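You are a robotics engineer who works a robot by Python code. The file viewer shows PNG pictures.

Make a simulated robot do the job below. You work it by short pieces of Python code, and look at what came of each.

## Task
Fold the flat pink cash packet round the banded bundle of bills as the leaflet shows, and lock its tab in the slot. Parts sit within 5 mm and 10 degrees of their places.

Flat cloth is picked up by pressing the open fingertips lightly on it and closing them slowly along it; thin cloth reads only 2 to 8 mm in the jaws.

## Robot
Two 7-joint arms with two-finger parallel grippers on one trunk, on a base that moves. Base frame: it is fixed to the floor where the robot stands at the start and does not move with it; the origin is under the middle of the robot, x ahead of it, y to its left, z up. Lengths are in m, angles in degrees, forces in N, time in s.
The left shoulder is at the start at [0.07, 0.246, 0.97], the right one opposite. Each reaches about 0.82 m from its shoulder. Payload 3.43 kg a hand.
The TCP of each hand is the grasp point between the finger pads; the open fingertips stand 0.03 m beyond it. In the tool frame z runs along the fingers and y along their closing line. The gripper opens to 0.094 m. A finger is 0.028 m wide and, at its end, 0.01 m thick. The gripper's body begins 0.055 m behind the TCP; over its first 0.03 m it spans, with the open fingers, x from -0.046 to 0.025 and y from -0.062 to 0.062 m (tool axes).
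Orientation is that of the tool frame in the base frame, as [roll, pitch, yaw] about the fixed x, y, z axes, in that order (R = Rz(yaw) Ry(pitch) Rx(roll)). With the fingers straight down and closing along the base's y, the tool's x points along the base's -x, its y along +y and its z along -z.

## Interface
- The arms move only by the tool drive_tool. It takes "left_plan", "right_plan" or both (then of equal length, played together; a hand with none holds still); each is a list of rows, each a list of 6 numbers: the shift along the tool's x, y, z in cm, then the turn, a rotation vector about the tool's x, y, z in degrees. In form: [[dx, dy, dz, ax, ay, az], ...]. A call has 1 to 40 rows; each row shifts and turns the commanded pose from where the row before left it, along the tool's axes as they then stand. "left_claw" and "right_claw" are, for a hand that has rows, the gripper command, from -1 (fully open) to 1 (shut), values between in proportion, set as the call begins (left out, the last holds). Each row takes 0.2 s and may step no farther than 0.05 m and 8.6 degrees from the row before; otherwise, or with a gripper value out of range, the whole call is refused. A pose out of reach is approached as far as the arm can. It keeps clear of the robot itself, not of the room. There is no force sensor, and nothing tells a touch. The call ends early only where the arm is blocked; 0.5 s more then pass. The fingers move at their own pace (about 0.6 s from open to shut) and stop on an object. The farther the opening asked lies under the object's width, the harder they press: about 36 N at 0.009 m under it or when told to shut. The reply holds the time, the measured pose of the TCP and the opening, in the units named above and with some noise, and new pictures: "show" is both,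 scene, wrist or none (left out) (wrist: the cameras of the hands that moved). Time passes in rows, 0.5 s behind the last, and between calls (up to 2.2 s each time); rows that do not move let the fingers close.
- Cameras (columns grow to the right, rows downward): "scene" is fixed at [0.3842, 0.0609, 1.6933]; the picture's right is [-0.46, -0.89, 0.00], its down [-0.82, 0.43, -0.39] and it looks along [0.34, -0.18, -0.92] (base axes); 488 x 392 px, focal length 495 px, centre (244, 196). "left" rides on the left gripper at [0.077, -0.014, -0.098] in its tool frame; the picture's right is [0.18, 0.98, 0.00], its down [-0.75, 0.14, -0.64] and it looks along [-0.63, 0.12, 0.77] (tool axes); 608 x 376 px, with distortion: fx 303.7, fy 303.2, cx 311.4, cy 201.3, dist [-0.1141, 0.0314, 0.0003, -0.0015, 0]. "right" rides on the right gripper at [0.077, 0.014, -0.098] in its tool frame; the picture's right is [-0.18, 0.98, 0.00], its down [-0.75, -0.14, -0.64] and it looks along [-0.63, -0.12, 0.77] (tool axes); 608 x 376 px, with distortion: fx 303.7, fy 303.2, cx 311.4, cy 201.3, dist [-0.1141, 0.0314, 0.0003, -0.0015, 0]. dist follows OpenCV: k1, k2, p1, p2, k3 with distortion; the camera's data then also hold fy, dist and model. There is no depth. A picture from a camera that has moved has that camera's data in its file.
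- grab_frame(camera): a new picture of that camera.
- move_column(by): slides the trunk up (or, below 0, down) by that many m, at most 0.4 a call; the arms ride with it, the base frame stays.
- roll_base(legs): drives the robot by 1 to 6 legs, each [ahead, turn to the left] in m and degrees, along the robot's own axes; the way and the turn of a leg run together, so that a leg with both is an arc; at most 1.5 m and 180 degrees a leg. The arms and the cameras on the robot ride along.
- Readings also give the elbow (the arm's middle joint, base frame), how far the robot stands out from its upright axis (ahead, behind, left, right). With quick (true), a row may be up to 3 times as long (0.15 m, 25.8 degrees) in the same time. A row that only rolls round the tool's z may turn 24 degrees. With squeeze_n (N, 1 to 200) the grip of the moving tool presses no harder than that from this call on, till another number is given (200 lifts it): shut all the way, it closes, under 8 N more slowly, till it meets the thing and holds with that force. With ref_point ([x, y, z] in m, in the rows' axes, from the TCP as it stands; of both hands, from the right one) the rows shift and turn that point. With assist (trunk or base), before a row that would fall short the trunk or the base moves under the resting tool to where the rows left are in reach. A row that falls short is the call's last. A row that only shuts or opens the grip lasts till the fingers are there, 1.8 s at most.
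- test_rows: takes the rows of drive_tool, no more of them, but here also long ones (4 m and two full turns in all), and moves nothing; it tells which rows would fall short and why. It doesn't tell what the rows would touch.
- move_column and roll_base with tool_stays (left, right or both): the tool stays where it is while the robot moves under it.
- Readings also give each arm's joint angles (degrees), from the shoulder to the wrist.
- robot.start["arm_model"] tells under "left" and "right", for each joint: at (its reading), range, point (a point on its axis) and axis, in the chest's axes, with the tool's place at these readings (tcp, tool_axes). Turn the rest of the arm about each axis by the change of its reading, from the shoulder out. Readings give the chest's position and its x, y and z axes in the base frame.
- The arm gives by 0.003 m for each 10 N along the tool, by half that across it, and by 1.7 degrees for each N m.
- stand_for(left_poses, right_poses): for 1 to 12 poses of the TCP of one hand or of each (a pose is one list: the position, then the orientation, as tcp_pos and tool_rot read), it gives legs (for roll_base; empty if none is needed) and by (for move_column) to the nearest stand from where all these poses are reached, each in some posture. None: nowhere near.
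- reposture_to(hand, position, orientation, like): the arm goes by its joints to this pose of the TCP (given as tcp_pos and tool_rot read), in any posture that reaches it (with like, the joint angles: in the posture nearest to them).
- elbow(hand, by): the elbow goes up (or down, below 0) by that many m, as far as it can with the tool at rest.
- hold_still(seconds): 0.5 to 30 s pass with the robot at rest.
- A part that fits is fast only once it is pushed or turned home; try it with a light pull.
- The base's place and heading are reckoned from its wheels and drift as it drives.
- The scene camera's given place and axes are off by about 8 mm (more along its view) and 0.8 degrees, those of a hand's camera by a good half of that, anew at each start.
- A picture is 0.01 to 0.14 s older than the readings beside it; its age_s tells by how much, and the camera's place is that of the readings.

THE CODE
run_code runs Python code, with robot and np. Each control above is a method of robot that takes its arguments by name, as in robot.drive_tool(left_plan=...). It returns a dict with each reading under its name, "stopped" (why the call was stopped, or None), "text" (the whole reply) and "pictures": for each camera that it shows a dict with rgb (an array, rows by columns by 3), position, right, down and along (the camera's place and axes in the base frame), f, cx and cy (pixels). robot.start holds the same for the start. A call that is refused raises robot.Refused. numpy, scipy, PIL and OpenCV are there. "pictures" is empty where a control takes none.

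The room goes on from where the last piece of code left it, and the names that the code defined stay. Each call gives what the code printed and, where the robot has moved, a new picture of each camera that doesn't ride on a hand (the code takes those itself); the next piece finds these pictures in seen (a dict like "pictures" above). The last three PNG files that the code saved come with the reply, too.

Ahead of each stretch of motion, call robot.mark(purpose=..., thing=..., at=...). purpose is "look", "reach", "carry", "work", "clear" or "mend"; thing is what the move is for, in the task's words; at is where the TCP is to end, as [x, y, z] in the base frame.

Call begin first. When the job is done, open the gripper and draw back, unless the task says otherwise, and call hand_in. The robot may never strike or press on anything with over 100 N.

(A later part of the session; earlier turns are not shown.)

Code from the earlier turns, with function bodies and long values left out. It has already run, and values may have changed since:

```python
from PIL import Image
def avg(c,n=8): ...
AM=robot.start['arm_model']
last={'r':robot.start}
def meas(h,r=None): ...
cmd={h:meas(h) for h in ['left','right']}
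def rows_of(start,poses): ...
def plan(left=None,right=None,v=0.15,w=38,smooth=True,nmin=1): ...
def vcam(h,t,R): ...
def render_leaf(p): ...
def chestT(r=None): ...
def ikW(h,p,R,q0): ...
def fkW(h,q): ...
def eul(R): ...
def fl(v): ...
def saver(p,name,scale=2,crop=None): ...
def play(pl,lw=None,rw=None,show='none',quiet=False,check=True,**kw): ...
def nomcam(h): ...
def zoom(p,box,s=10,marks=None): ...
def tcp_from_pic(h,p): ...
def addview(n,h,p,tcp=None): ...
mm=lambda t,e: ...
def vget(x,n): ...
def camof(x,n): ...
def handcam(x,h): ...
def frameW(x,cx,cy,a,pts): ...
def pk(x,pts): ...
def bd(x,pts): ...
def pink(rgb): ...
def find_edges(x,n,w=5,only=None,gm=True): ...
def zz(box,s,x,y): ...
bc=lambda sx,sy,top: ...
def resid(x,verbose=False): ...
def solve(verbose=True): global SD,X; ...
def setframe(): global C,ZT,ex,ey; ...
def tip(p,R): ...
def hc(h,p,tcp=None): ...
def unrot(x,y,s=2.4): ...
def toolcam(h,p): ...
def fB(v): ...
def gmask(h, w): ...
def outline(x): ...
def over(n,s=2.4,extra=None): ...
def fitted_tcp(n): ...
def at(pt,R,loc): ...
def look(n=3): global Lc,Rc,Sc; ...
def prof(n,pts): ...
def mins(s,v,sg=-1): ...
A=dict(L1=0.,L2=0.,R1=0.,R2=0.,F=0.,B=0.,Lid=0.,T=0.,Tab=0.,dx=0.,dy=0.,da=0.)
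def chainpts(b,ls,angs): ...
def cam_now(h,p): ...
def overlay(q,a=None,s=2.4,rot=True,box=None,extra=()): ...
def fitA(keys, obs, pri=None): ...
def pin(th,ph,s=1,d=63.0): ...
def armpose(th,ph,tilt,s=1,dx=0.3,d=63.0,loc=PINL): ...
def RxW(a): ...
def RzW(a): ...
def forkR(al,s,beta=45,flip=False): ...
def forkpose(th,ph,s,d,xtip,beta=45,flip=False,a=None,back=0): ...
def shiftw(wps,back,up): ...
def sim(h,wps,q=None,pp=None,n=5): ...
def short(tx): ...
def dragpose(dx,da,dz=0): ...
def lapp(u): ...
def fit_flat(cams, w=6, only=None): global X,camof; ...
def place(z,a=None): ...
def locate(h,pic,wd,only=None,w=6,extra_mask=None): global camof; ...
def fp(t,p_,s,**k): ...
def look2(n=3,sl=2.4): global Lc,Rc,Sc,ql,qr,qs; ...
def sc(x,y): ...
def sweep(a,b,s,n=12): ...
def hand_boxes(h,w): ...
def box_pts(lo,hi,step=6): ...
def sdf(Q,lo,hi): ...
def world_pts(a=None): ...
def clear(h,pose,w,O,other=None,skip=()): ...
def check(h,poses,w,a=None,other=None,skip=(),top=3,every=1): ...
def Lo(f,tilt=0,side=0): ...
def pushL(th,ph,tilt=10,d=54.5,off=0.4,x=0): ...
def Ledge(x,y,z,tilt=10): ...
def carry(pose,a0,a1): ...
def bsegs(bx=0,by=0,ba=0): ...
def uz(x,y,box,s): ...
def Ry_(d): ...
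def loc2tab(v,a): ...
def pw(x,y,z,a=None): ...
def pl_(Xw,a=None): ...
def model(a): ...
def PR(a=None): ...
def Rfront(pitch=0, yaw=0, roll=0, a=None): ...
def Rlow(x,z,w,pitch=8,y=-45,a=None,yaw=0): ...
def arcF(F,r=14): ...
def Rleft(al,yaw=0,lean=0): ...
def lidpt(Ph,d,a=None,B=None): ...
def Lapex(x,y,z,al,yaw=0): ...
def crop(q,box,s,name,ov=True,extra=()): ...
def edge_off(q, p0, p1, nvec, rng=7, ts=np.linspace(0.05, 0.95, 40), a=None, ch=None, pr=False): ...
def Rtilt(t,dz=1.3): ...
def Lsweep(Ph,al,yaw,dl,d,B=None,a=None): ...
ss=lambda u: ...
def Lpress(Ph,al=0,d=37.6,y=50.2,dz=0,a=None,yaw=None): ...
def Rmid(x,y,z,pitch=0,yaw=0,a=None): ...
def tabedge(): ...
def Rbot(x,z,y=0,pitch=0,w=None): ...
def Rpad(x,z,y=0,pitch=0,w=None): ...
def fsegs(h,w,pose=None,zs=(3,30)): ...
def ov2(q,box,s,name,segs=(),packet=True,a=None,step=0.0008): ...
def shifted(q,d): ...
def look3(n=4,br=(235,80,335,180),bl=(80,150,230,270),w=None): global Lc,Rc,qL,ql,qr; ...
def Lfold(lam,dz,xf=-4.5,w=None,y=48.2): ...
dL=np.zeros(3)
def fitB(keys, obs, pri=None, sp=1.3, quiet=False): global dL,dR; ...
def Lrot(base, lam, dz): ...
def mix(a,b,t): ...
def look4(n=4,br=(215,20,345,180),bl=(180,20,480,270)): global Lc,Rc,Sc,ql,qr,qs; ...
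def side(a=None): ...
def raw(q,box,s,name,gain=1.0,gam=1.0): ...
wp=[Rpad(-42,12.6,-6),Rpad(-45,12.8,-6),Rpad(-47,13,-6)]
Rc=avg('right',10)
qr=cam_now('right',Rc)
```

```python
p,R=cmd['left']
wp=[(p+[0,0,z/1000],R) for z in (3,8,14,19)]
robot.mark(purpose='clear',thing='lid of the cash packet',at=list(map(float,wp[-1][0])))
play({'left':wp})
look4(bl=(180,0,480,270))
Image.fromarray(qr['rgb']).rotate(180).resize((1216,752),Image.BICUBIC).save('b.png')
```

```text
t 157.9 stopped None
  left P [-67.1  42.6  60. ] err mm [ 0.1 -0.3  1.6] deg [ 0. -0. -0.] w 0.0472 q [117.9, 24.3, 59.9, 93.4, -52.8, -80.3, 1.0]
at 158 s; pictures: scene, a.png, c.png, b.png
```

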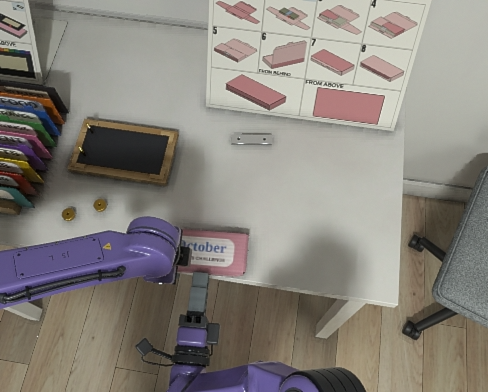

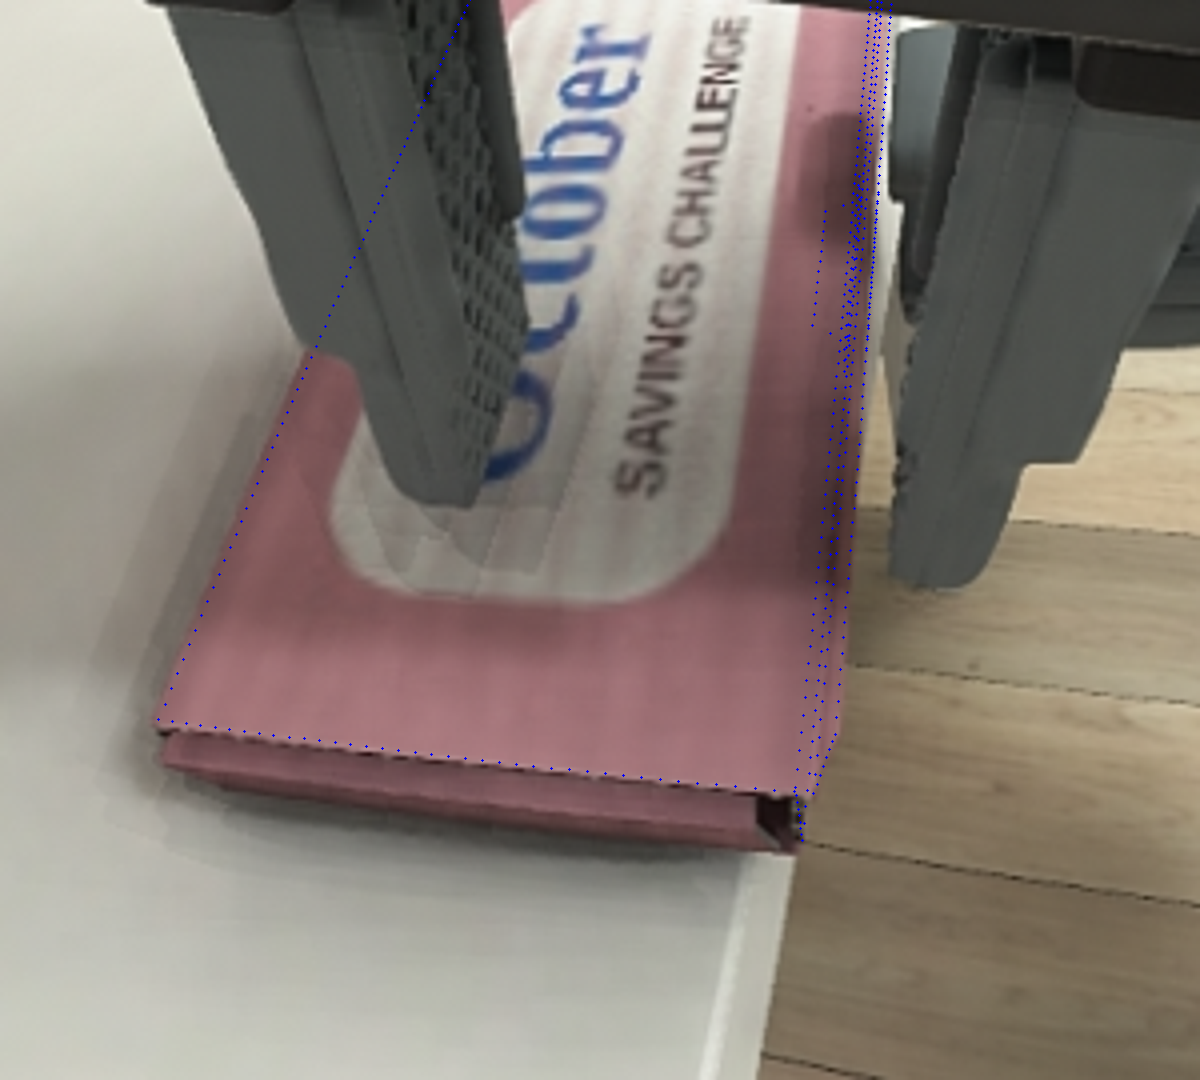

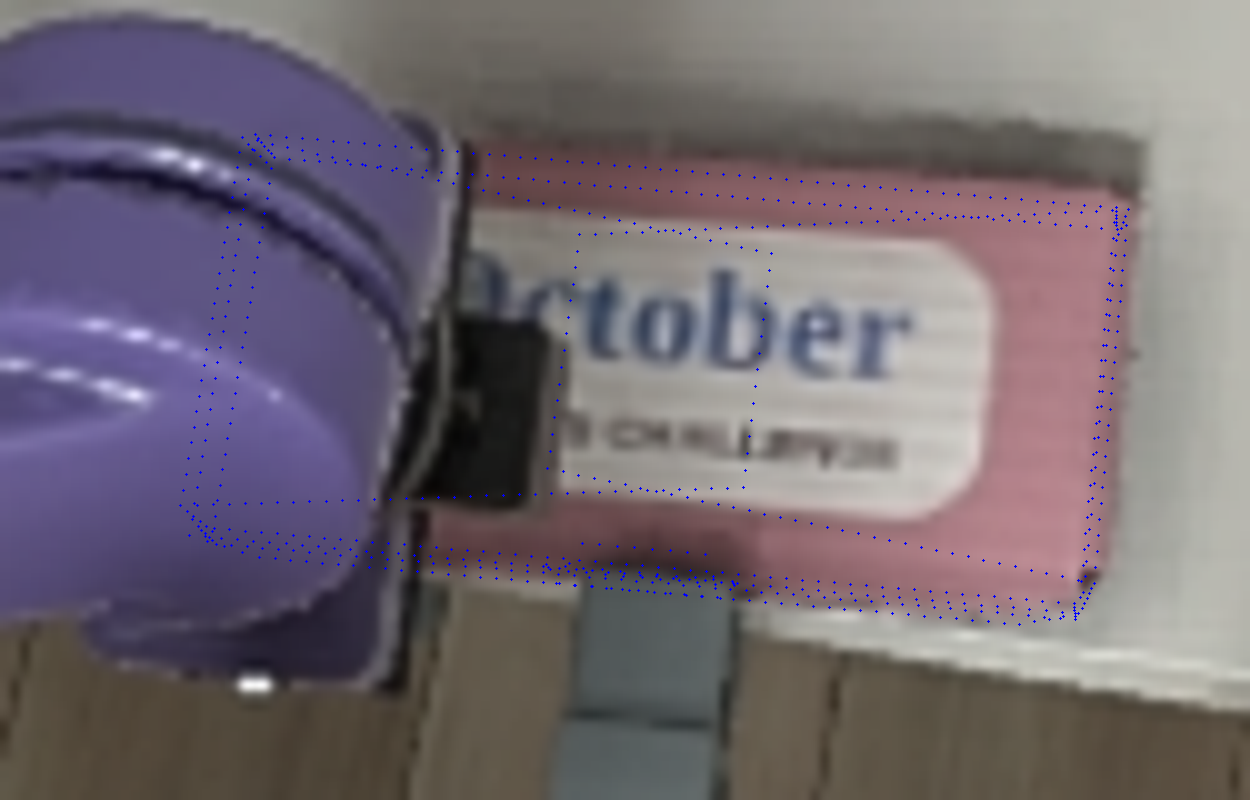

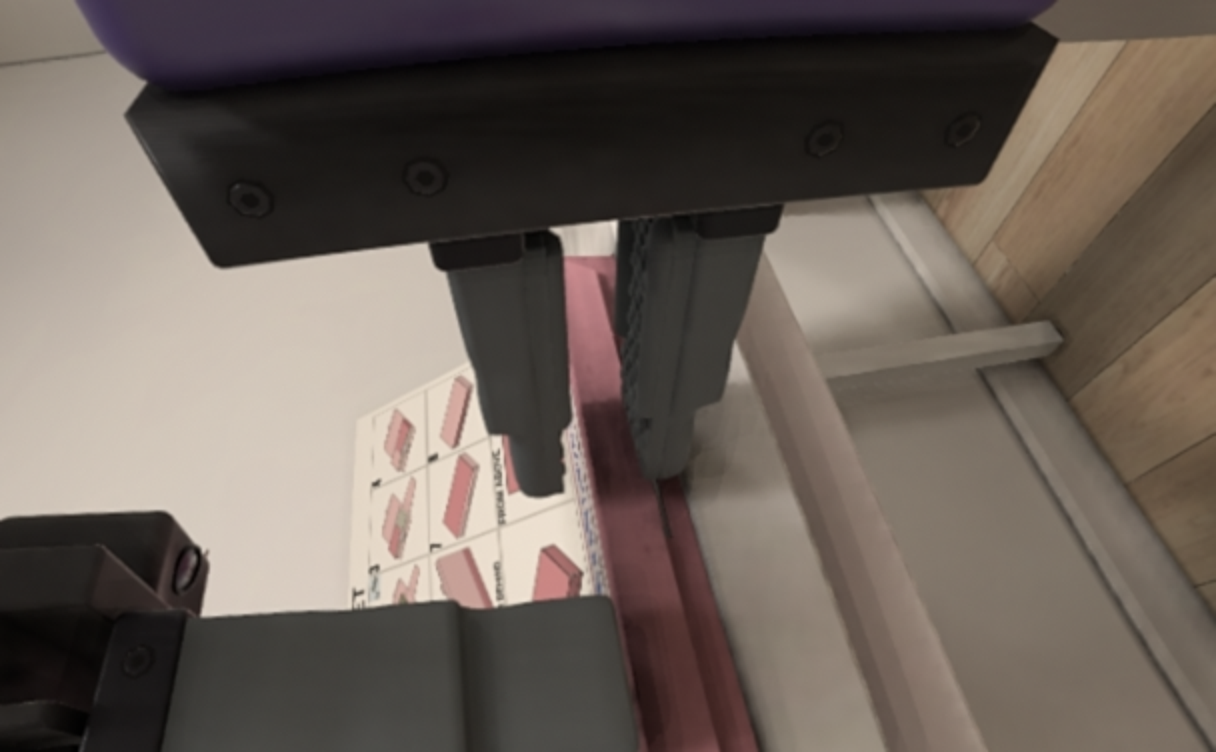

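```python
Lc=avg('left',10);ql=cam_now('left',Lc);Rc=avg('right',10);qr=cam_now('right',Rc);Sc=avg('scene',10);qs=cam_now('scene',Sc)
raw(ql,(260,40,320,100),16,'a.png',1.5,0.9);raw(ql,(400,55,460,115),16,'b.png',1.5,0.9)
Image.fromarray(qs['rgb']).crop((222,222,262,282)).resize((800,1200),Image.BICUBIC).save('c.png')
```

```text
at 158 s; pictures: a.png, b.png, c.png
```

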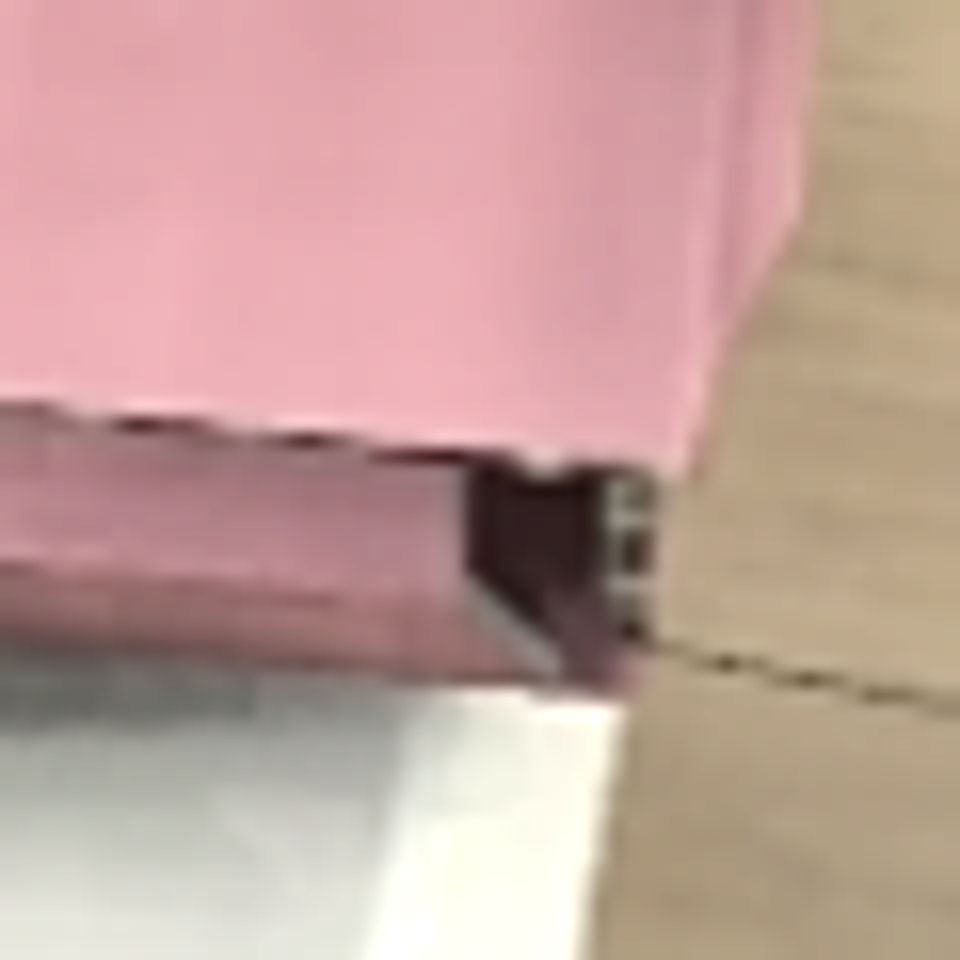

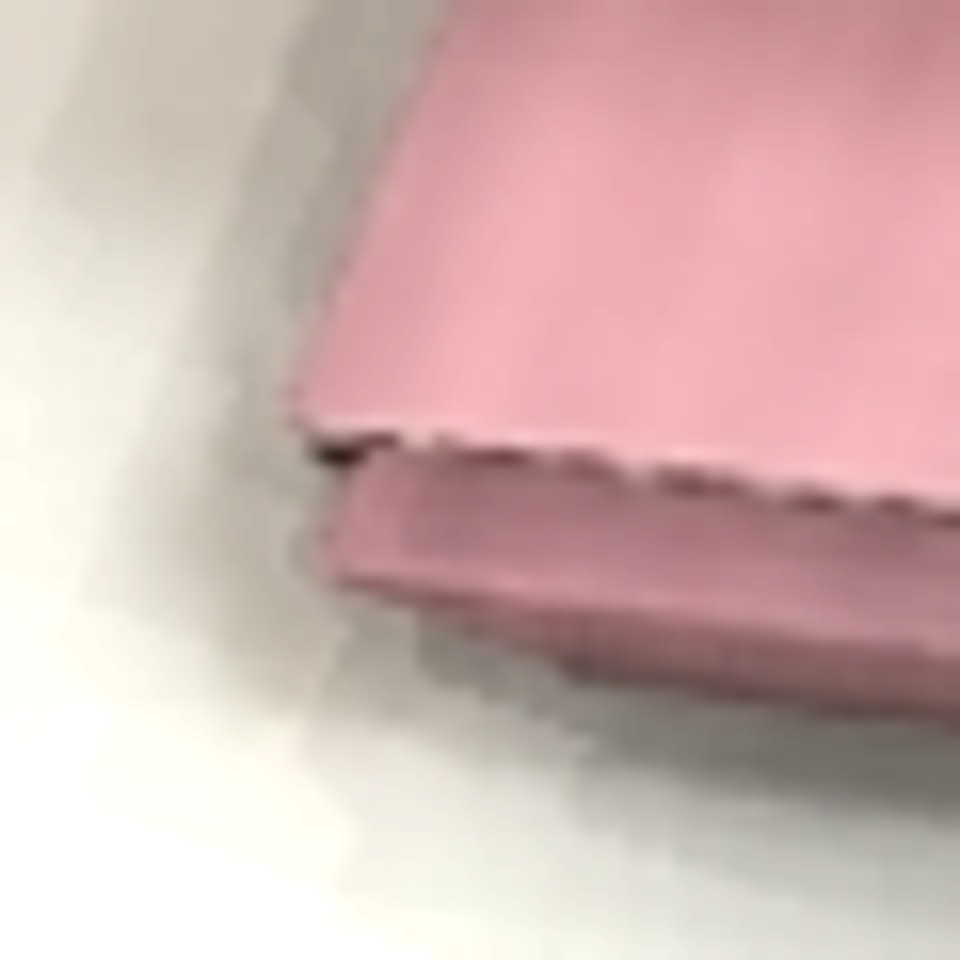

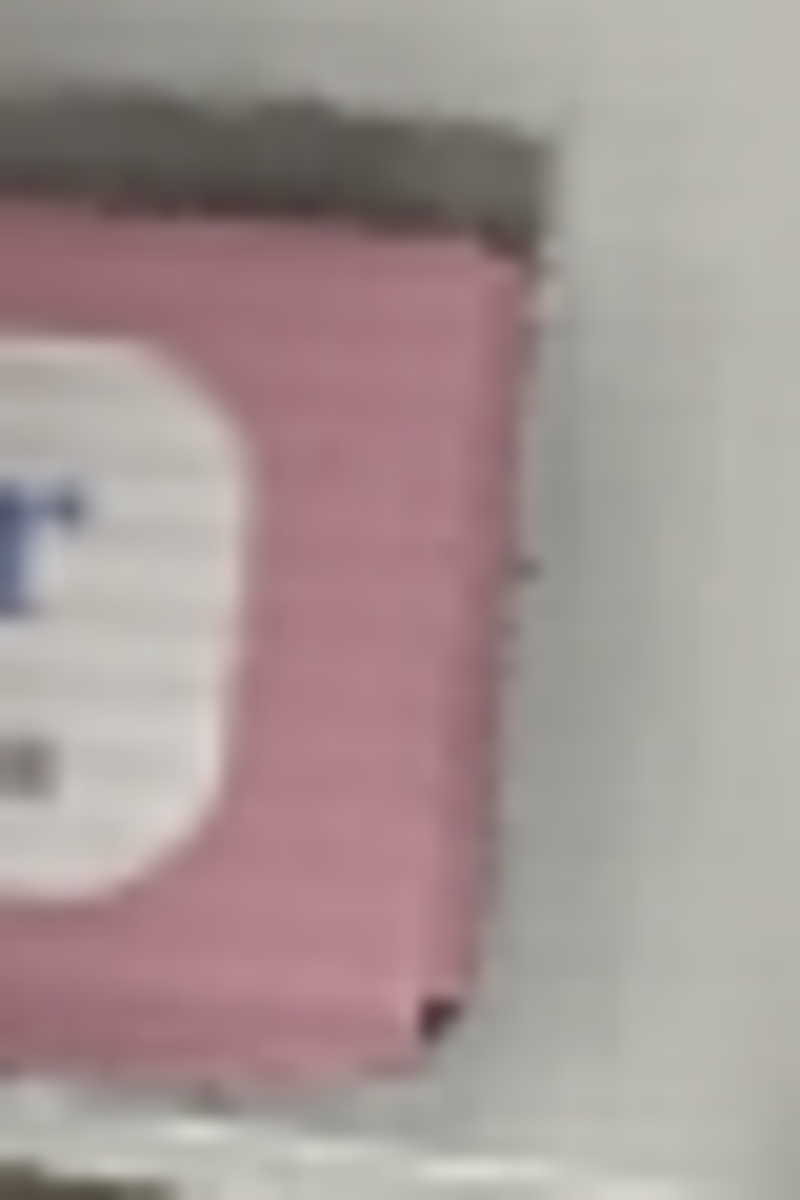

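```python
ba=(260,40,320,100);bb=(400,55,460,115)
obs=[('l','L1f',uz(465,590,ba,16)),('l','L0f',uz(560,680,ba,16)),('l','B2l',uz(685,475,ba,16)),('l','B1l',uz(295,425,bb,16)),('l','L1b',uz(325,575,bb,16)),('l','L0b',uz(570,672,bb,16)),('l','B3l',uz(800,225,ba,16)),
('s','B1r',(222+482/20-.5,222+238/20-.5)),('s','B2r',(222+418/20-.5,222+1035/20-.5)),('s','R1b',(222+533/20-.5,222+262/20-.5)),('s','R1f',(222+472/20-.5,222+1000/20-.5)),('s',('B1l','B1r'),(222+10/20-.5,222+195/20-.5))]
fitB(['dx','dy','da','B','Lid','T','L1','R1'],obs,dict(dx=2,dy=2,da=1,B=3,Lid=3))
# label edge as a reference for the lid's right end
print('label R',edge_off(qs,(-20,-62,22.5),(15,-62,22.5),(0,-1,0),rng=9),'wall R',edge_off(qs,(-28,-89.4,20.5),(28,-89.4,20.5),(0,-1,0)))
print('label L',edge_off(shifted(ql,dL),(-20,62,22.5),(-8,62,22.5),(0,1,0),rng=6), 'lid L',edge_off(shifted(ql,dL),(-30,85.4,22.5),(30,85.4,22.5),(0,1,0),rng=2.5,pr=True))
print(AM['left']['range'],last['r']['left_joint angles'],last['r']['right_joint angles'])
```

```text
{'dx': (-27.1, 0.5), 'dy': (-1.3, 0.7), 'da': (6.3, 0.2), 'B': (96.5, 0.6), 'Lid': (84.2, 1.0), 'T': (85.4, 1.7), 'L1': (80.9, 0.8), 'R1': (76.1, 3.0)} dL [ 1.1 -0.  -0.4] dR [0. 0. 0.] [ 0.6 -0.  -0.1  0.  -0.1  0.5  0.6 -0.5  1.5  0.5 -2.7 -0.4  0.  -0.3  0.   0.2 -0.   0.9 -0.  -0.6  0.1 -0.2  0.6]
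left tip true [-27.8  47.8  30.2] cmd [-29.   48.2  29. ]
right tip true [-51.1  -6.7  19.8] cmd [-49.3  -6.2  21.5]
label R [2.79, 2.79] wall R [2.77, 0.89]
[[161. 116. 120.]
 [162. 117. 121.]
 [162. 121. 124.]
 [ 90.  62.  63.]
 [107.  75.  78.]
 [116.  81.  85.]]
label L [3.37, 3.11] lid L [-0.02, -0.37]
[[-66.0, 170.0], [-23.0, 147.0], [-147.0, 147.0], [2.0, 144.0], [-164.0, 164.0], [-164.0, 164.0], [-172.0, 172.0]] [117.9, 24.3, 59.9, 93.4, -52.8, -80.3, 1.0] [108.9, -6.1, 39.9, 110.6, -130.3, -117.0, -86.2]
at 158 s; pictures: none, as the robot has not moved
```

```python
A.update(L1=81,L2=99,R1=76.5,R2=103.5,T=87,F=85)
def Rside(s,p,cam,a=None):
    z=np.array([0,-s*np.cos(np.radians(p)),-np.sin(np.radians(p))]);x=np.array([cam,0,0.]);return PR(a)@np.c_[x,np.cross(z,x),z]
def side_pose(s,y,z,p,cam,w,x=0,a=None):
    R=Rside(s,p,cam,a);sg=-np.sign(R[2,1]);return at(pw(x,s*y,z,a),R,(0,sg*w/2,30))
def wallpt(th,r): t=np.radians(th);return 85.5+r*np.cos(t)+0.45*np.sin(t),0.5+r*np.sin(t)-0.45*np.cos(t)
WLs,WRs=47.2,40.0
for h,s,w in (('left',1,WLs),('right',-1,WRs)):
    for cam in (1,-1):
        for p in (50,57):
            tg=side_pose(s,97,13,p,cam,w);from scipy.spatial.transform import Rotation as Ro
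            ang=np.degrees(np.linalg.norm(Ro.from_matrix(tg[1]@cmd[h][1].T).as_rotvec()))
            mid=mix(cmd[h],tg,0.5);mid=(mid[0]+[0,0,0.05],mid[1])
            q,e=sim(h,[mid,tg,side_pose(s,78,11,p,cam,w,a=dict(A,dx=-3,dy=0,da=1))],n=8);print(h,cam,p,round(ang),round(e,4),q.round().tolist())
```

```text
left 1 50 92 0.0003 [[110.0, 44.0, 74.0, 100.0, -59.0, -70.0, -53.0], [88.0, 50.0, 89.0, 89.0, -41.0, -70.0, -123.0], [87.0, 40.0, 90.0, 74.0, -36.0, -77.0, -130.0]]
left 1 57 90 0.0003 [[111.0, 42.0, 73.0, 98.0, -56.0, -75.0, -52.0], [92.0, 46.0, 86.0, 88.0, -45.0, -75.0, -116.0], [90.0, 37.0, 88.0, 74.0, -39.0, -81.0, -123.0]]
left -1 50 103 0.0001 [[119.0, 32.0, 60.0, 85.0, -27.0, -81.0, 23.0], [112.0, 44.0, 56.0, 89.0, -21.0, -57.0, 41.0], [106.0, 36.0, 60.0, 74.0, -14.0, -66.0, 36.0]]
left -1 57 100 0.0001 [[120.0, 30.0, 59.0, 85.0, -29.0, -81.0, 26.0], [115.0, 40.0, 53.0, 88.0, -24.0, -59.0, 47.0], [109.0, 32.0, 57.0, 74.0, -18.0, -67.0, 42.0]]
right 1 50 145 0.0004 [[115.0, 23.0, 66.0, 105.0, -90.0, -71.0, -116.0], [91.0, 29.0, 84.0, 66.0, -27.0, -80.0, -137.0], [91.0, 25.0, 83.0, 64.0, -30.0, -75.0, -133.0]]
right 1 57 140 0.0003 [[115.0, 21.0, 67.0, 104.0, -89.0, -77.0, -113.0], [93.0, 26.0, 83.0, 66.0, -32.0, -83.0, -131.0], [93.0, 23.0, 82.0, 63.0, -34.0, -79.0, -127.0]]
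right -1 50 101 12.0648 [[120.0, 35.0, 49.0, 115.0, -164.0, -21.0, -172.0], [136.0, -2.0, 20.0, 90.0, -164.0, 31.0, -172.0], [133.0, -4.0, 20.0, 84.0, -164.0, 34.0, -172.0]]
right -1 57 104 11.3076 [[123.0, 33.0, 46.0, 114.0, -164.0, -20.0, -172.0], [138.0, -8.0, 17.0, 88.0, -164.0, 34.0, -172.0], [134.0, -10.0, 16.0, 81.0, -164.0, 38.0, -172.0]]
at 158 s; pictures: none, as the robot has not moved
```

```python
PP=50
tL=side_pose(1,95,13.2,PP,1,WLs);tR=side_pose(-1,95,10.8,PP,1,WRs)
def via(h,tg,t,xyz): R=mix(cmd[h],tg,t)[1];return at(pw(*xyz),R,(0,0,30))
wl=[via('left',tL,0.12,(-26,56,58)),via('left',tL,0.55,(-14,82,68)),via('left',tL,0.92,(-2,84,48)),tL]
wr=[via('right',tR,0.08,(-62,-14,45)),via('right',tR,0.45,(-48,-62,75)),via('right',tR,0.9,(-6,-88,52)),tR]
pl=plan(left=wl,right=wr,v=0.12,w=36);n=len(pl['left']);print(n)
for i in range(n):
    a=clear('left',pl['left'][i],0.047,world_pts(),('right',pl['right'][i],0.04));b=clear('right',pl['right'][i],0.04,world_pts())
    f=lambda r_:[(k,v[1],round(float(v[0]))) for k,v in sorted(r_.items(),key=lambda t:t[1][0])[:2]]
    print(i,f(a),round(float(a['other'][0])),f(b))
print(robot.test_rows(left_plan=rows_of(cmd['left'],pl['left']),right_plan=rows_of(cmd['right'],pl['right']))['text'])
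for h in ('left','right'):
    q,e=sim(h,pl[h],n=1);print(h,np.abs(np.diff(q,axis=0)).max(0).round(),q[-1].round(),e)
```

```text
23
0 [('lid', 'tip-', 11), ('tuck', 'tip-', 11)] 31 [('tuck', 'tip-', 9), ('tab', 'tip-', 9)]
1 [('lid', 'tip-', 19), ('tuck', 'tip-', 19)] 37 [('tuck', 'tip-', 16), ('lid', 'tip-', 16)]
2 [('lid', 'tip-', 28), ('tuck', 'tip-', 28)] 47 [('lid', 'tip-', 22), ('tuck', 'tip-', 22)]
3 [('lid', 'tip-', 30), ('tuck', 'tip-', 30)] 39 [('lid', 'tip-', 25), ('tuck', 'tip-', 25)]
4 [('other', 'body', 19), ('lid', 'tip-', 30)] 19 [('lid', 'tip-', 29), ('tuck', 'tip-', 29)]
5 [('other', 'wrist', 13), ('lid', 'tip-', 30)] 13 [('lid', 'tip-', 33), ('tuck', 'tip-', 33)]
6 [('other', 'motor', 22), ('lid', 'tip-', 31)] 22 [('lid', 'tip-', 36), ('tuck', 'tip-', 36)]
7 [('other', 'motor', 27), ('lid', 'tip-', 32)] 27 [('lid', 'tip-', 39), ('tuck', 'tip-', 39)]
8 [('lid', 'tip-', 33), ('tuck', 'tip-', 33)] 40 [('lid', 'tip-', 41), ('tuck', 'tip-', 41)]
9 [('lid', 'tip-', 34), ('tuck', 'tip-', 34)] 52 [('lid', 'tip-', 42), ('tuck', 'tip-', 42)]
10 [('lid', 'tip-', 34), ('tuck', 'tip-', 34)] 68 [('lid', 'tip-', 42), ('tuck', 'tip-', 42)]
11 [('lid', 'tip-', 34), ('tuck', 'tip-', 34)] 85 [('lid', 'tip-', 42), ('tuck', 'tip-', 42)]
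12 [('lid', 'tip-', 35), ('tuck', 'tip-', 35)] 98 [('lid', 'tip-', 41), ('tuck', 'tip-', 41)]
13 [('lid', 'tip-', 34), ('tuck', 'tip-', 34)] 104 [('lid', 'tip-', 39), ('tuck', 'tip-', 39)]
14 [('lid', 'tip-', 33), ('wallL', 'tip-', 34)] 107 [('lid', 'tip-', 39), ('tuck', 'tip-', 39)]
15 [('lid', 'tip-', 31), ('wallL', 'tip-', 32)] 111 [('lid', 'tip-', 39), ('tuck', 'tip-', 39)]
16 [('lid', 'tip-', 29), ('wallL', 'tip-', 30)] 114 [('wallR', 'tip+', 37), ('flapR', 'tip+', 37)]
17 [('lid', 'tip-', 27), ('wallL', 'tip-', 27)] 116 [('wallR', 'tip+', 34), ('flapR', 'tip+', 34)]
18 [('lid', 'tip-', 24), ('wallL', 'tip-', 24)] 118 [('wallR', 'tip+', 30), ('flapR', 'tip+', 30)]
19 [('wallL', 'tip-', 21), ('flapL', 'tip-', 21)] 118 [('wallR', 'tip+', 25), ('flapR', 'tip+', 25)]
20 [('wallL', 'tip-', 14), ('flapL', 'tip-', 14)] 116 [('wallR', 'tip+', 14), ('flapR', 'tip+', 14)]
21 [('wallL', 'tip-', 8), ('flapL', 'tip-', 8)] 111 [('wallR', 'tip+', 7), ('flapR', 'tip+', 7)]
22 [('table', 'tip-', 7), ('wallL', 'tip-', 7)] 109 [('table', 'tip+', 5), ('wallR', 'tip+', 7)]
every row is in reach
left [2. 3. 1. 2. 2. 1. 7.] [  89.   49.   87.   88.  -41.  -69. -123.] 0.00017888851216967306
right [3. 4. 4. 5. 6. 5. 4.] [  91.   28.   84.   66.  -27.  -80. -137.] 0.00022081103616863925
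at 158 s; pictures: scene
```

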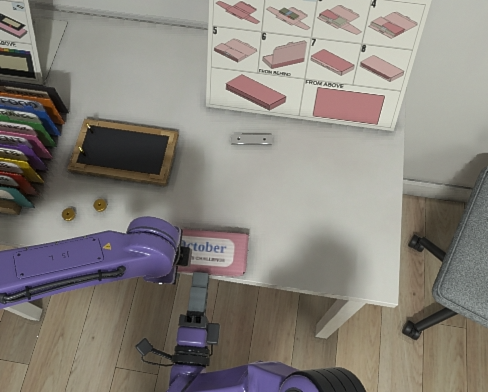

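```python
wr=[via('right',tR,0.07,(-62,-32,42)),via('right',tR,0.45,(-50,-84,72)),via('right',tR,0.9,(-6,-92,52)),tR]
pr=plan(right=wr,v=0.12,w=38)['right'];pll=list(plan(left=wl,v=0.12,w=30)['left']);print(len(pr),len(pll));pll+=[pll[-1]]*(len(pr)-len(pll))
O=world_pts()
cl=[clear('left',pll[i],0.047,O,('right',pr[i],0.04)) for i in range(len(pr))];cr=[clear('right',pr[i],0.04,O) for i in range(len(pr))]
print([round(float(c['other'][0])) for c in cl],[round(float(min(v[0] for k,v in c.items() if k!='other'))) for c in cl],[round(float(min(v[0] for v in c.values()))) for c in cr])
assert min(c['other'][0] for c in cl)>25
robot.mark(purpose='reach',thing='side walls of the cash packet',at=list(map(float,tR[0])))
play({'left':pll,'right':list(pr)},rw=WRs/1000,squeeze_n=200)
look2()
```

```text
22 18
[35, 51, 53, 38, 42, 45, 51, 64, 75, 93, 103, 116, 122, 123, 124, 124, 122, 120, 119, 114, 110, 109] [12, 23, 30, 30, 31, 32, 33, 34, 34, 35, 34, 32, 30, 27, 23, 18, 9, 7, 7, 7, 7, 7] [9, 17, 20, 22, 25, 29, 33, 37, 40, 41, 41, 40, 38, 37, 37, 37, 38, 35, 29, 17, 8, 5]
t 163.4 stopped None
  left P [-37.1  94.1  51. ] err mm [ 0.6 -0.3 -0.3] deg [ 0.2 -0.3 -0.2] w 0.0472 q [89.9, 49.2, 87.1, 88.5, -40.6, -69.6, -123.0]
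  right P [ -17.9 -100.1   46.5] err mm [-1.8 -0.5 -0.1] deg [-0.1 -0.3 -0. ] w 0.0404 q [95.6, 28.2, 76.3, 67.3, -21.9, -76.1, -140.3]
at 163 s; pictures: scene, a.png, b.png, c.png
```

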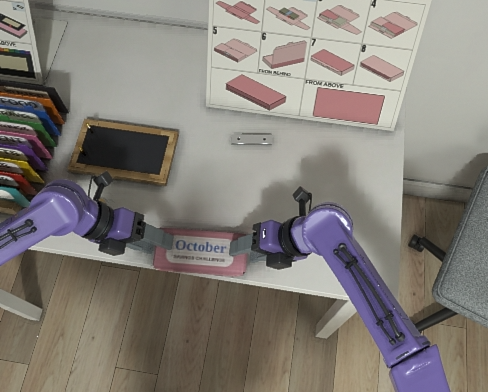

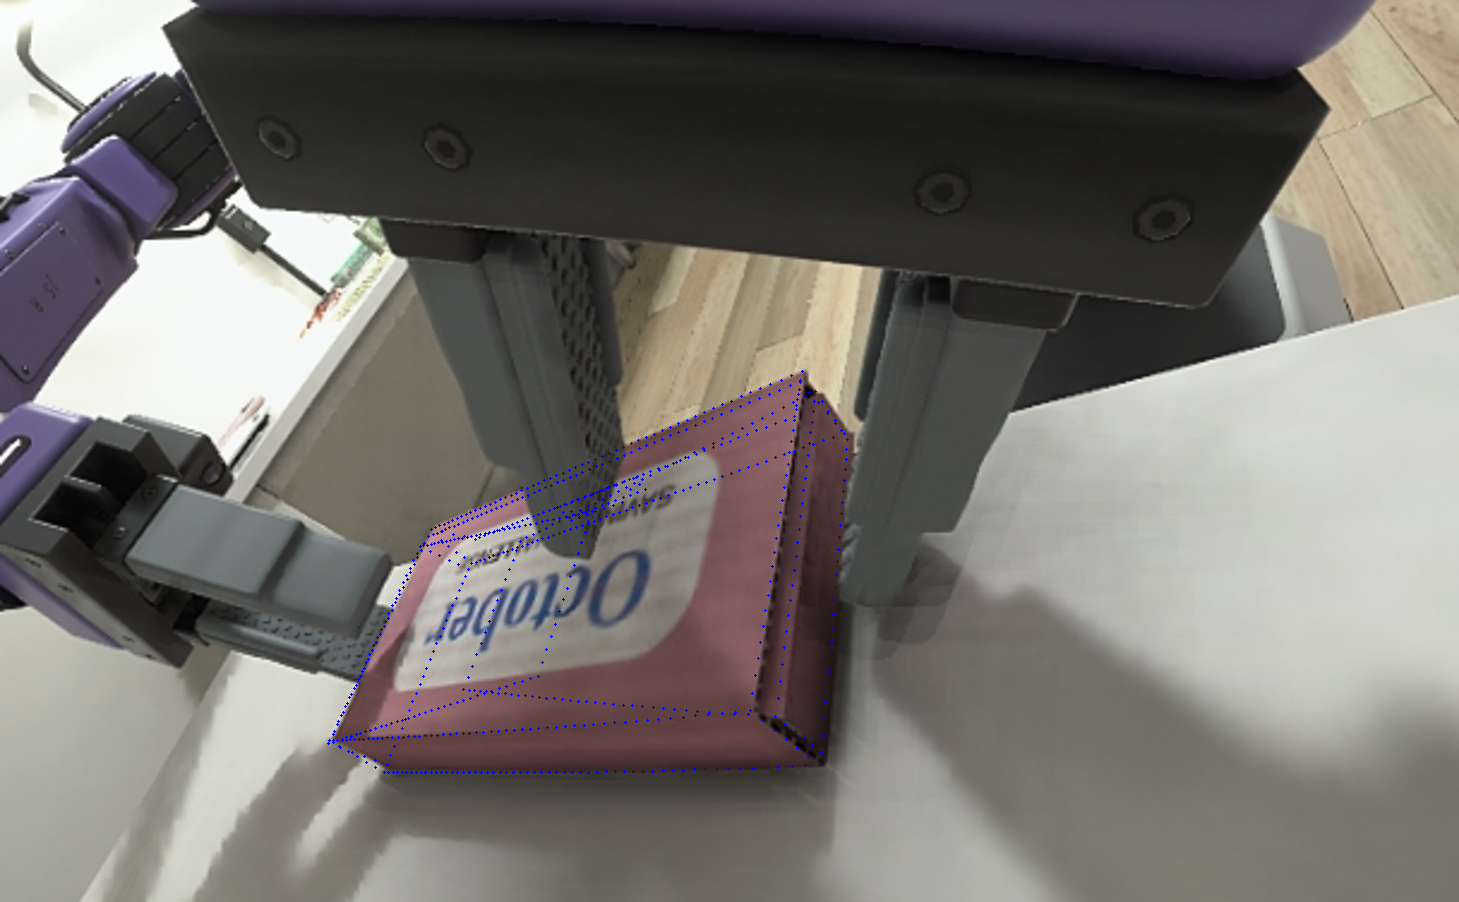

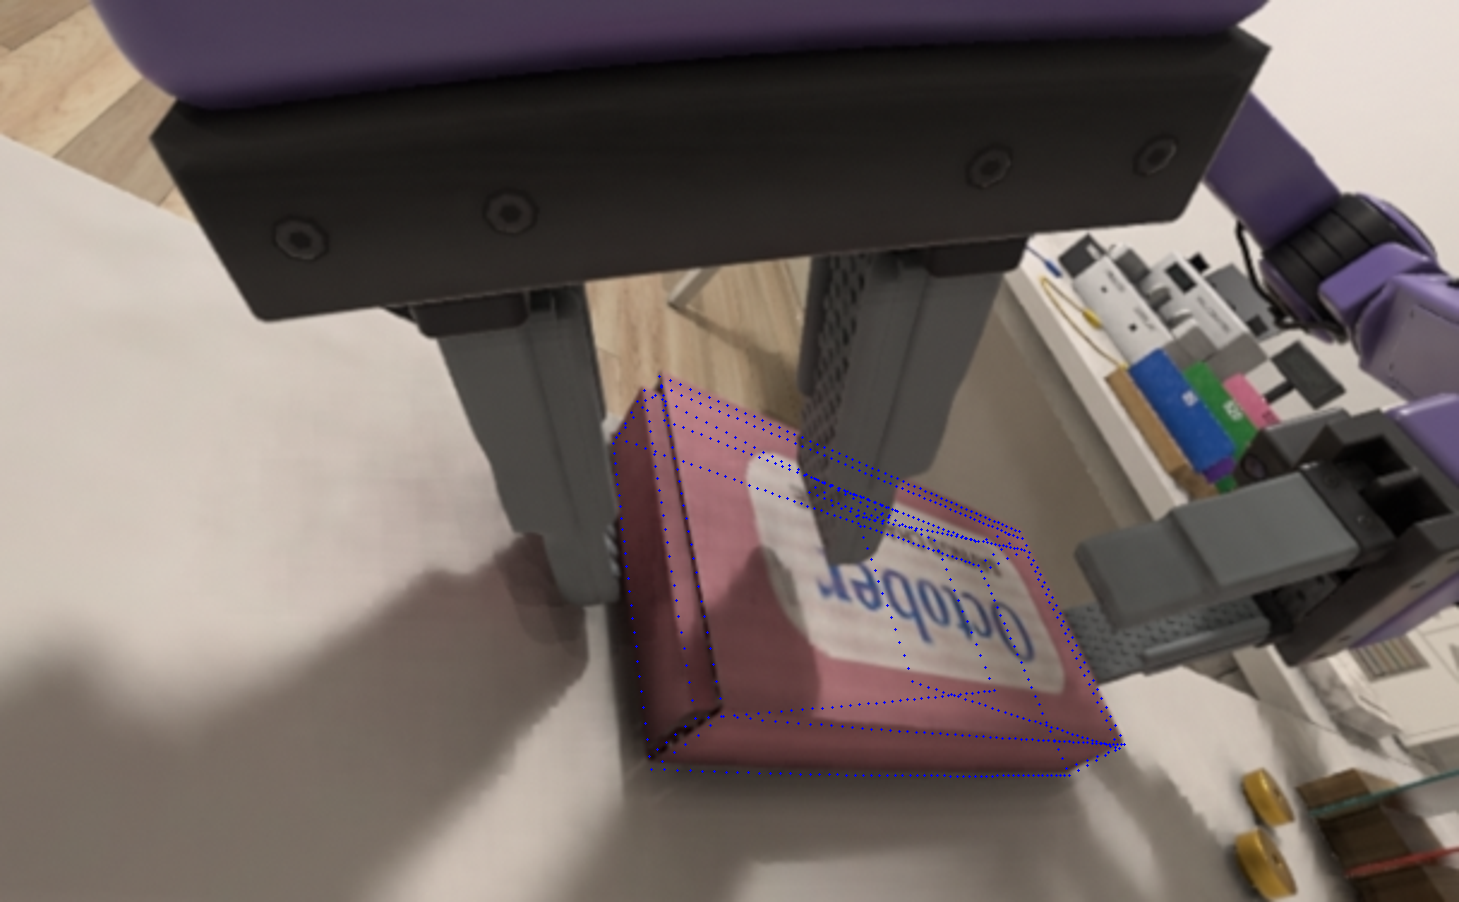

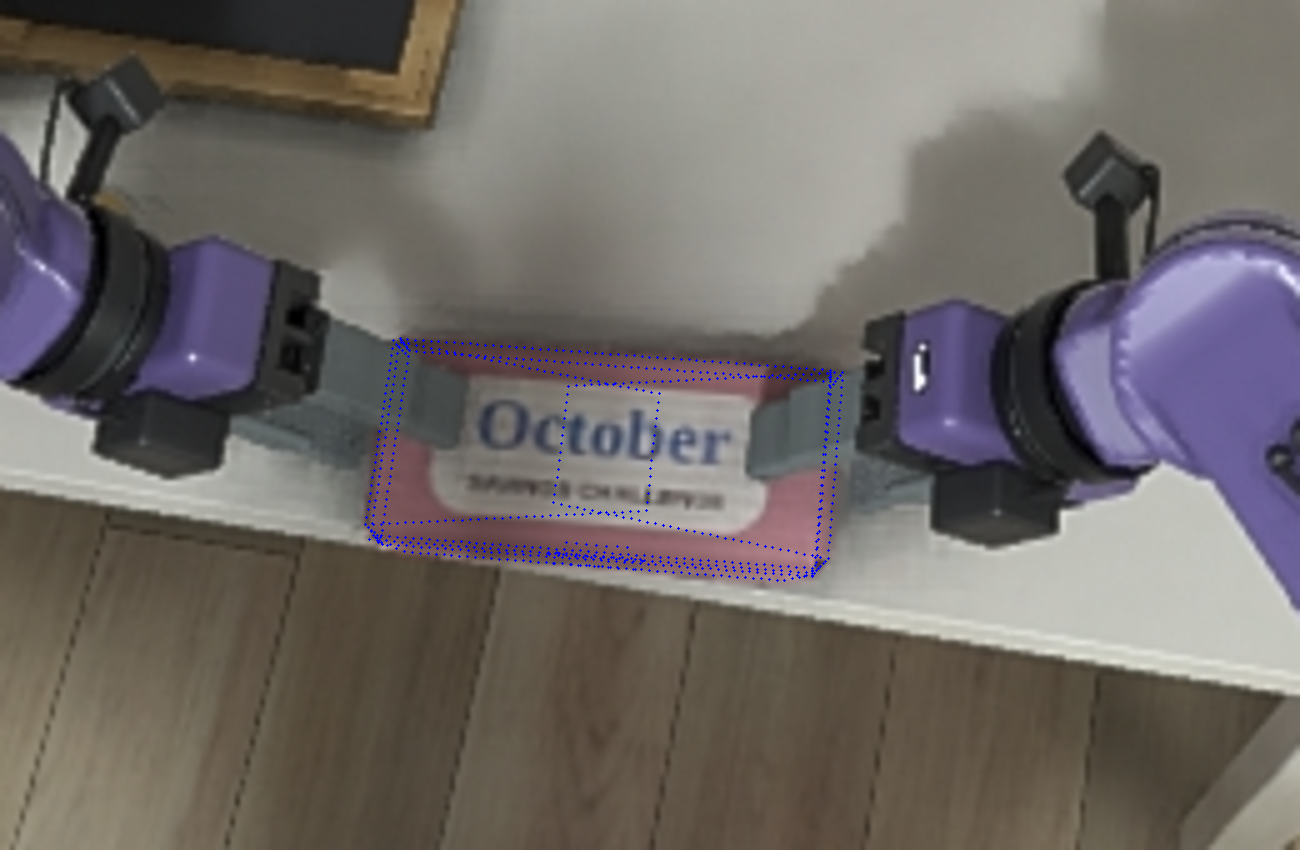

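```python
obs=[('l','B2l',unrot(805,372)),('l','B1l',unrot(757,712)),('l','B0l',unrot(827,765)),('l','B1r',unrot(333,740)),('l','B0r',unrot(385,771)),('l','L1f',unrot(823,393)),('l','L0f',unrot(853,435)),
('r','B2r',unrot(661,373)),('r','B1r',unrot(721,710)),('r','B0r',unrot(650,760)),('r','B1l',unrot(1122,742)),('r','B0l',unrot(1068,770)),('r','R1f',unrot(642,388)),('r','R0f',unrot(613,438)),('r','B2l',unrot(1021,532))]
fitB(['dx','dy','da','B','Lid','L1','R1'],obs,dict(dx=1,dy=1,da=1,B=3,Lid=3))
def apex(h,w,d):
    p,R=meas(h);sg=-np.sign((PR().T@R)[2,1]);pc,Rc_=cmd[h]
    return (pl_(p+R@np.array([0,sg*w/2,30])/1000)+d).round(1),pl_(pc+Rc_@np.array([0,sg*w/2,30])/1000).round(1)
print(apex('left',47.2,dL),apex('right',40.4,dR))
def ov3(q,box,s,name):
    Image.fromarray(overlay(q,s=s,box=box)).save(name)
ov3(shifted(ql,dL),(225,45,325,235),6,'a.png');ov3(shifted(qr,dR),(285,45,385,235),6,'b.png')
```

```text
{'dx': (-27.7, 0.7), 'dy': (-1.0, 0.7), 'da': (6.2, 0.1), 'B': (95.3, 0.5), 'Lid': (85.1, 0.5), 'L1': (80.2, 1.2), 'R1': (75.4, 1.1)} dL [-0.1 -0.7  0.4] dR [1.1 0.1 0.4] [-0.5  0.8  0.3 -0.3  0.4  0.1  0.1 -0.5 -1.2 -0.   0.3  1.2  0.1 -1.5  0.1  0.1 -0.4  0.1  0.  -0.2 -0.4 -0.2  0.6 -0.7 -0.2  0.9 -0.2 -0.8  0.9  0.8]
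left tip true [ 0.9 75.5 28.4] cmd [ 0.4 76.6 28.4]
right tip true [  0.1 -80.3  23.9] cmd [  0.7 -80.   23.7]
(array([ 1. , 93.7, 13.3]), array([ 0.4, 94.6, 13.2])) (array([  0.2, -95.8,  10.9]), array([  0.8, -95.5,  10.7]))
at 163 s; pictures: a.png, b.png
```

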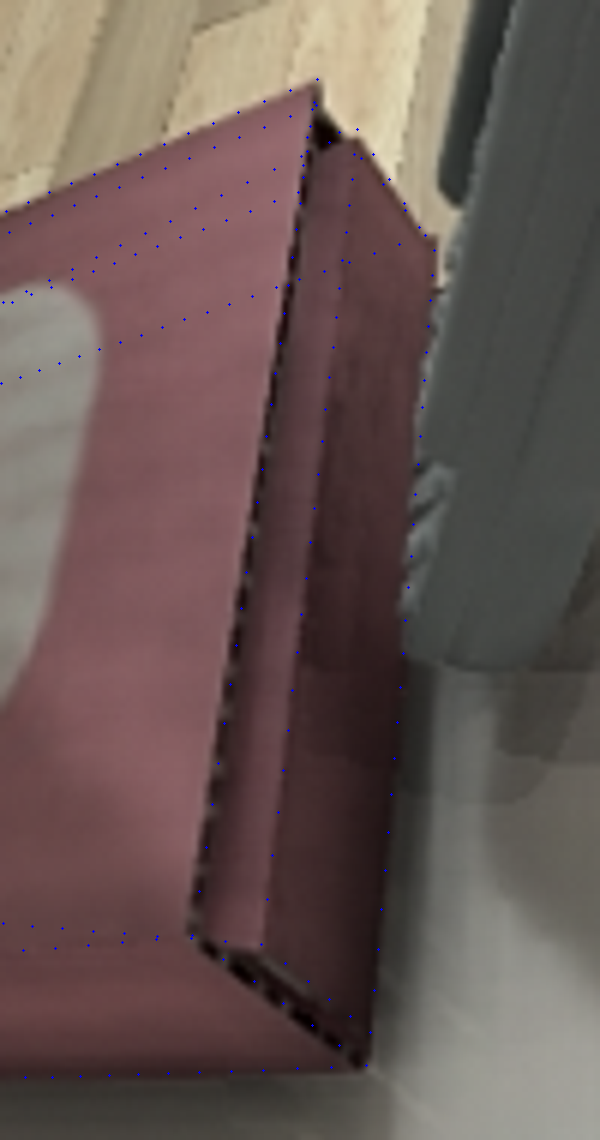

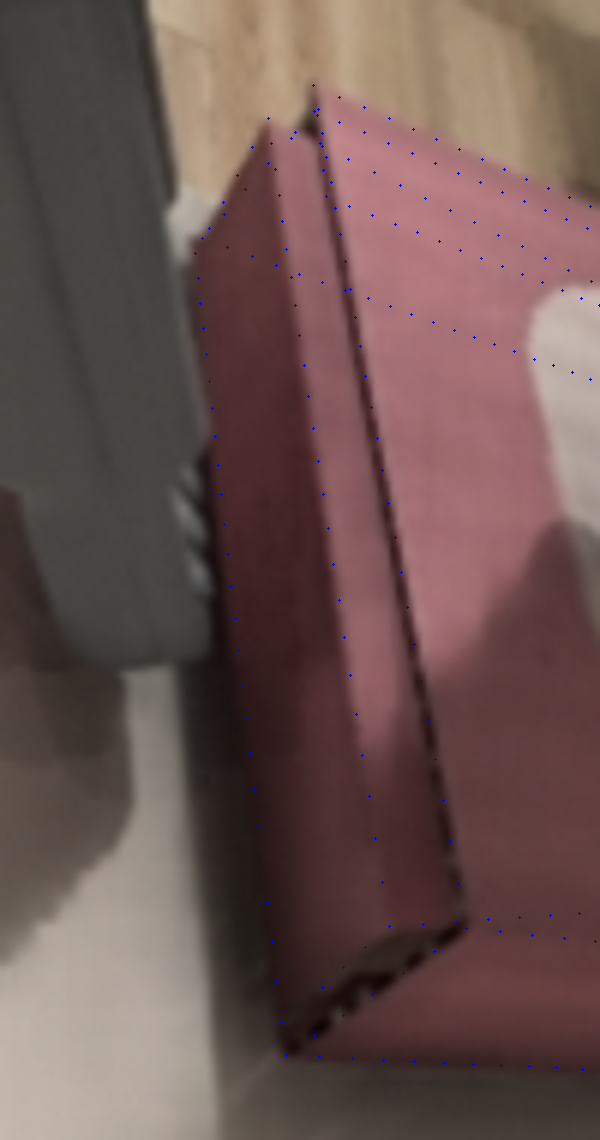

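```python
WRs=40.4
yl=[92,89.2,87,84.5,82,80.3,79.4];zl=[13.1,13.0,13.0,12.8,12.3,11.8,11.5]
yr=[92,88.5,86.3,84.2,82,80.5,79.8];zr=[10.4,10.2,10.2,10.1,9.8,9.5,9.3]
pll=[side_pose(1,y,z,PP,1,WLs) for y,z in zip(yl,zl)];prr=[side_pose(-1,y,z,PP,1,WRs,x=0.8) for y,z in zip(yr,zr)]
a=dict(A,L1=120,L2=60,R1=120,R2=60)
check('left',pll[-1:],WLs/1000,a,top=4);check('right',prr[-1:],WRs/1000,a,top=4)
robot.mark(purpose='work',thing='side walls of the cash packet',at=list(map(float,pll[-1][0])))
play({'left':pll,'right':prr})
A.update(L1=117,L2=64,R1=116,R2=65)
def look5():
    global Lc,Rc,ql,qr,Sc,qs
    Lc=avg('left',6);ql=cam_now('left',Lc);Rc=avg('right',6);qr=cam_now('right',Rc);Sc=avg('scene',4);qs=cam_now('scene',Sc)
    f=lambda q:dict(q,rgb=(255*np.clip(q['rgb']/255*1.6,0,1)**0.85).astype(np.uint8))
    ov3(f(ql),(215,35,475,235),5,'a.png');ov3(f(qr),(135,35,395,235),5,'b.png');Image.fromarray(overlay(qs,s=10,rot=False,box=(135,205,270,290))).save('c.png')
look5()
```

```text
0 [-0. 61. 27.] [('wallL', 'tip-', 0.3), ('bundle', 'tip-', 1.4), ('lid', 'tip-', 2.0), ('table', 'tip-', 5.3)]
0 [  1. -64.  22.] [('wallR', 'tip+', -0.4), ('bundle', 'tip+', 2.3), ('table', 'tip+', 3.1), ('lid', 'tip+', 3.7)]
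t 165.0 stopped None
  left P [-36.7  84.2  51.9] err mm [-0.2  5.   2.3] deg [ 1.1 -0.2 -0. ] w 0.0485 q [90.8, 47.3, 86.3, 87.7, -41.4, -69.5, -121.4]
  right P [-19.3 -91.5  47.5] err mm [-1.5 -7.5  2.3] deg [-0.9 -0.6 -0.2] w 0.0413 q [96.1, 26.9, 75.7, 67.3, -22.7, -75.1, -139.3]
at 165 s; pictures: scene, a.png, b.png, c.png
```

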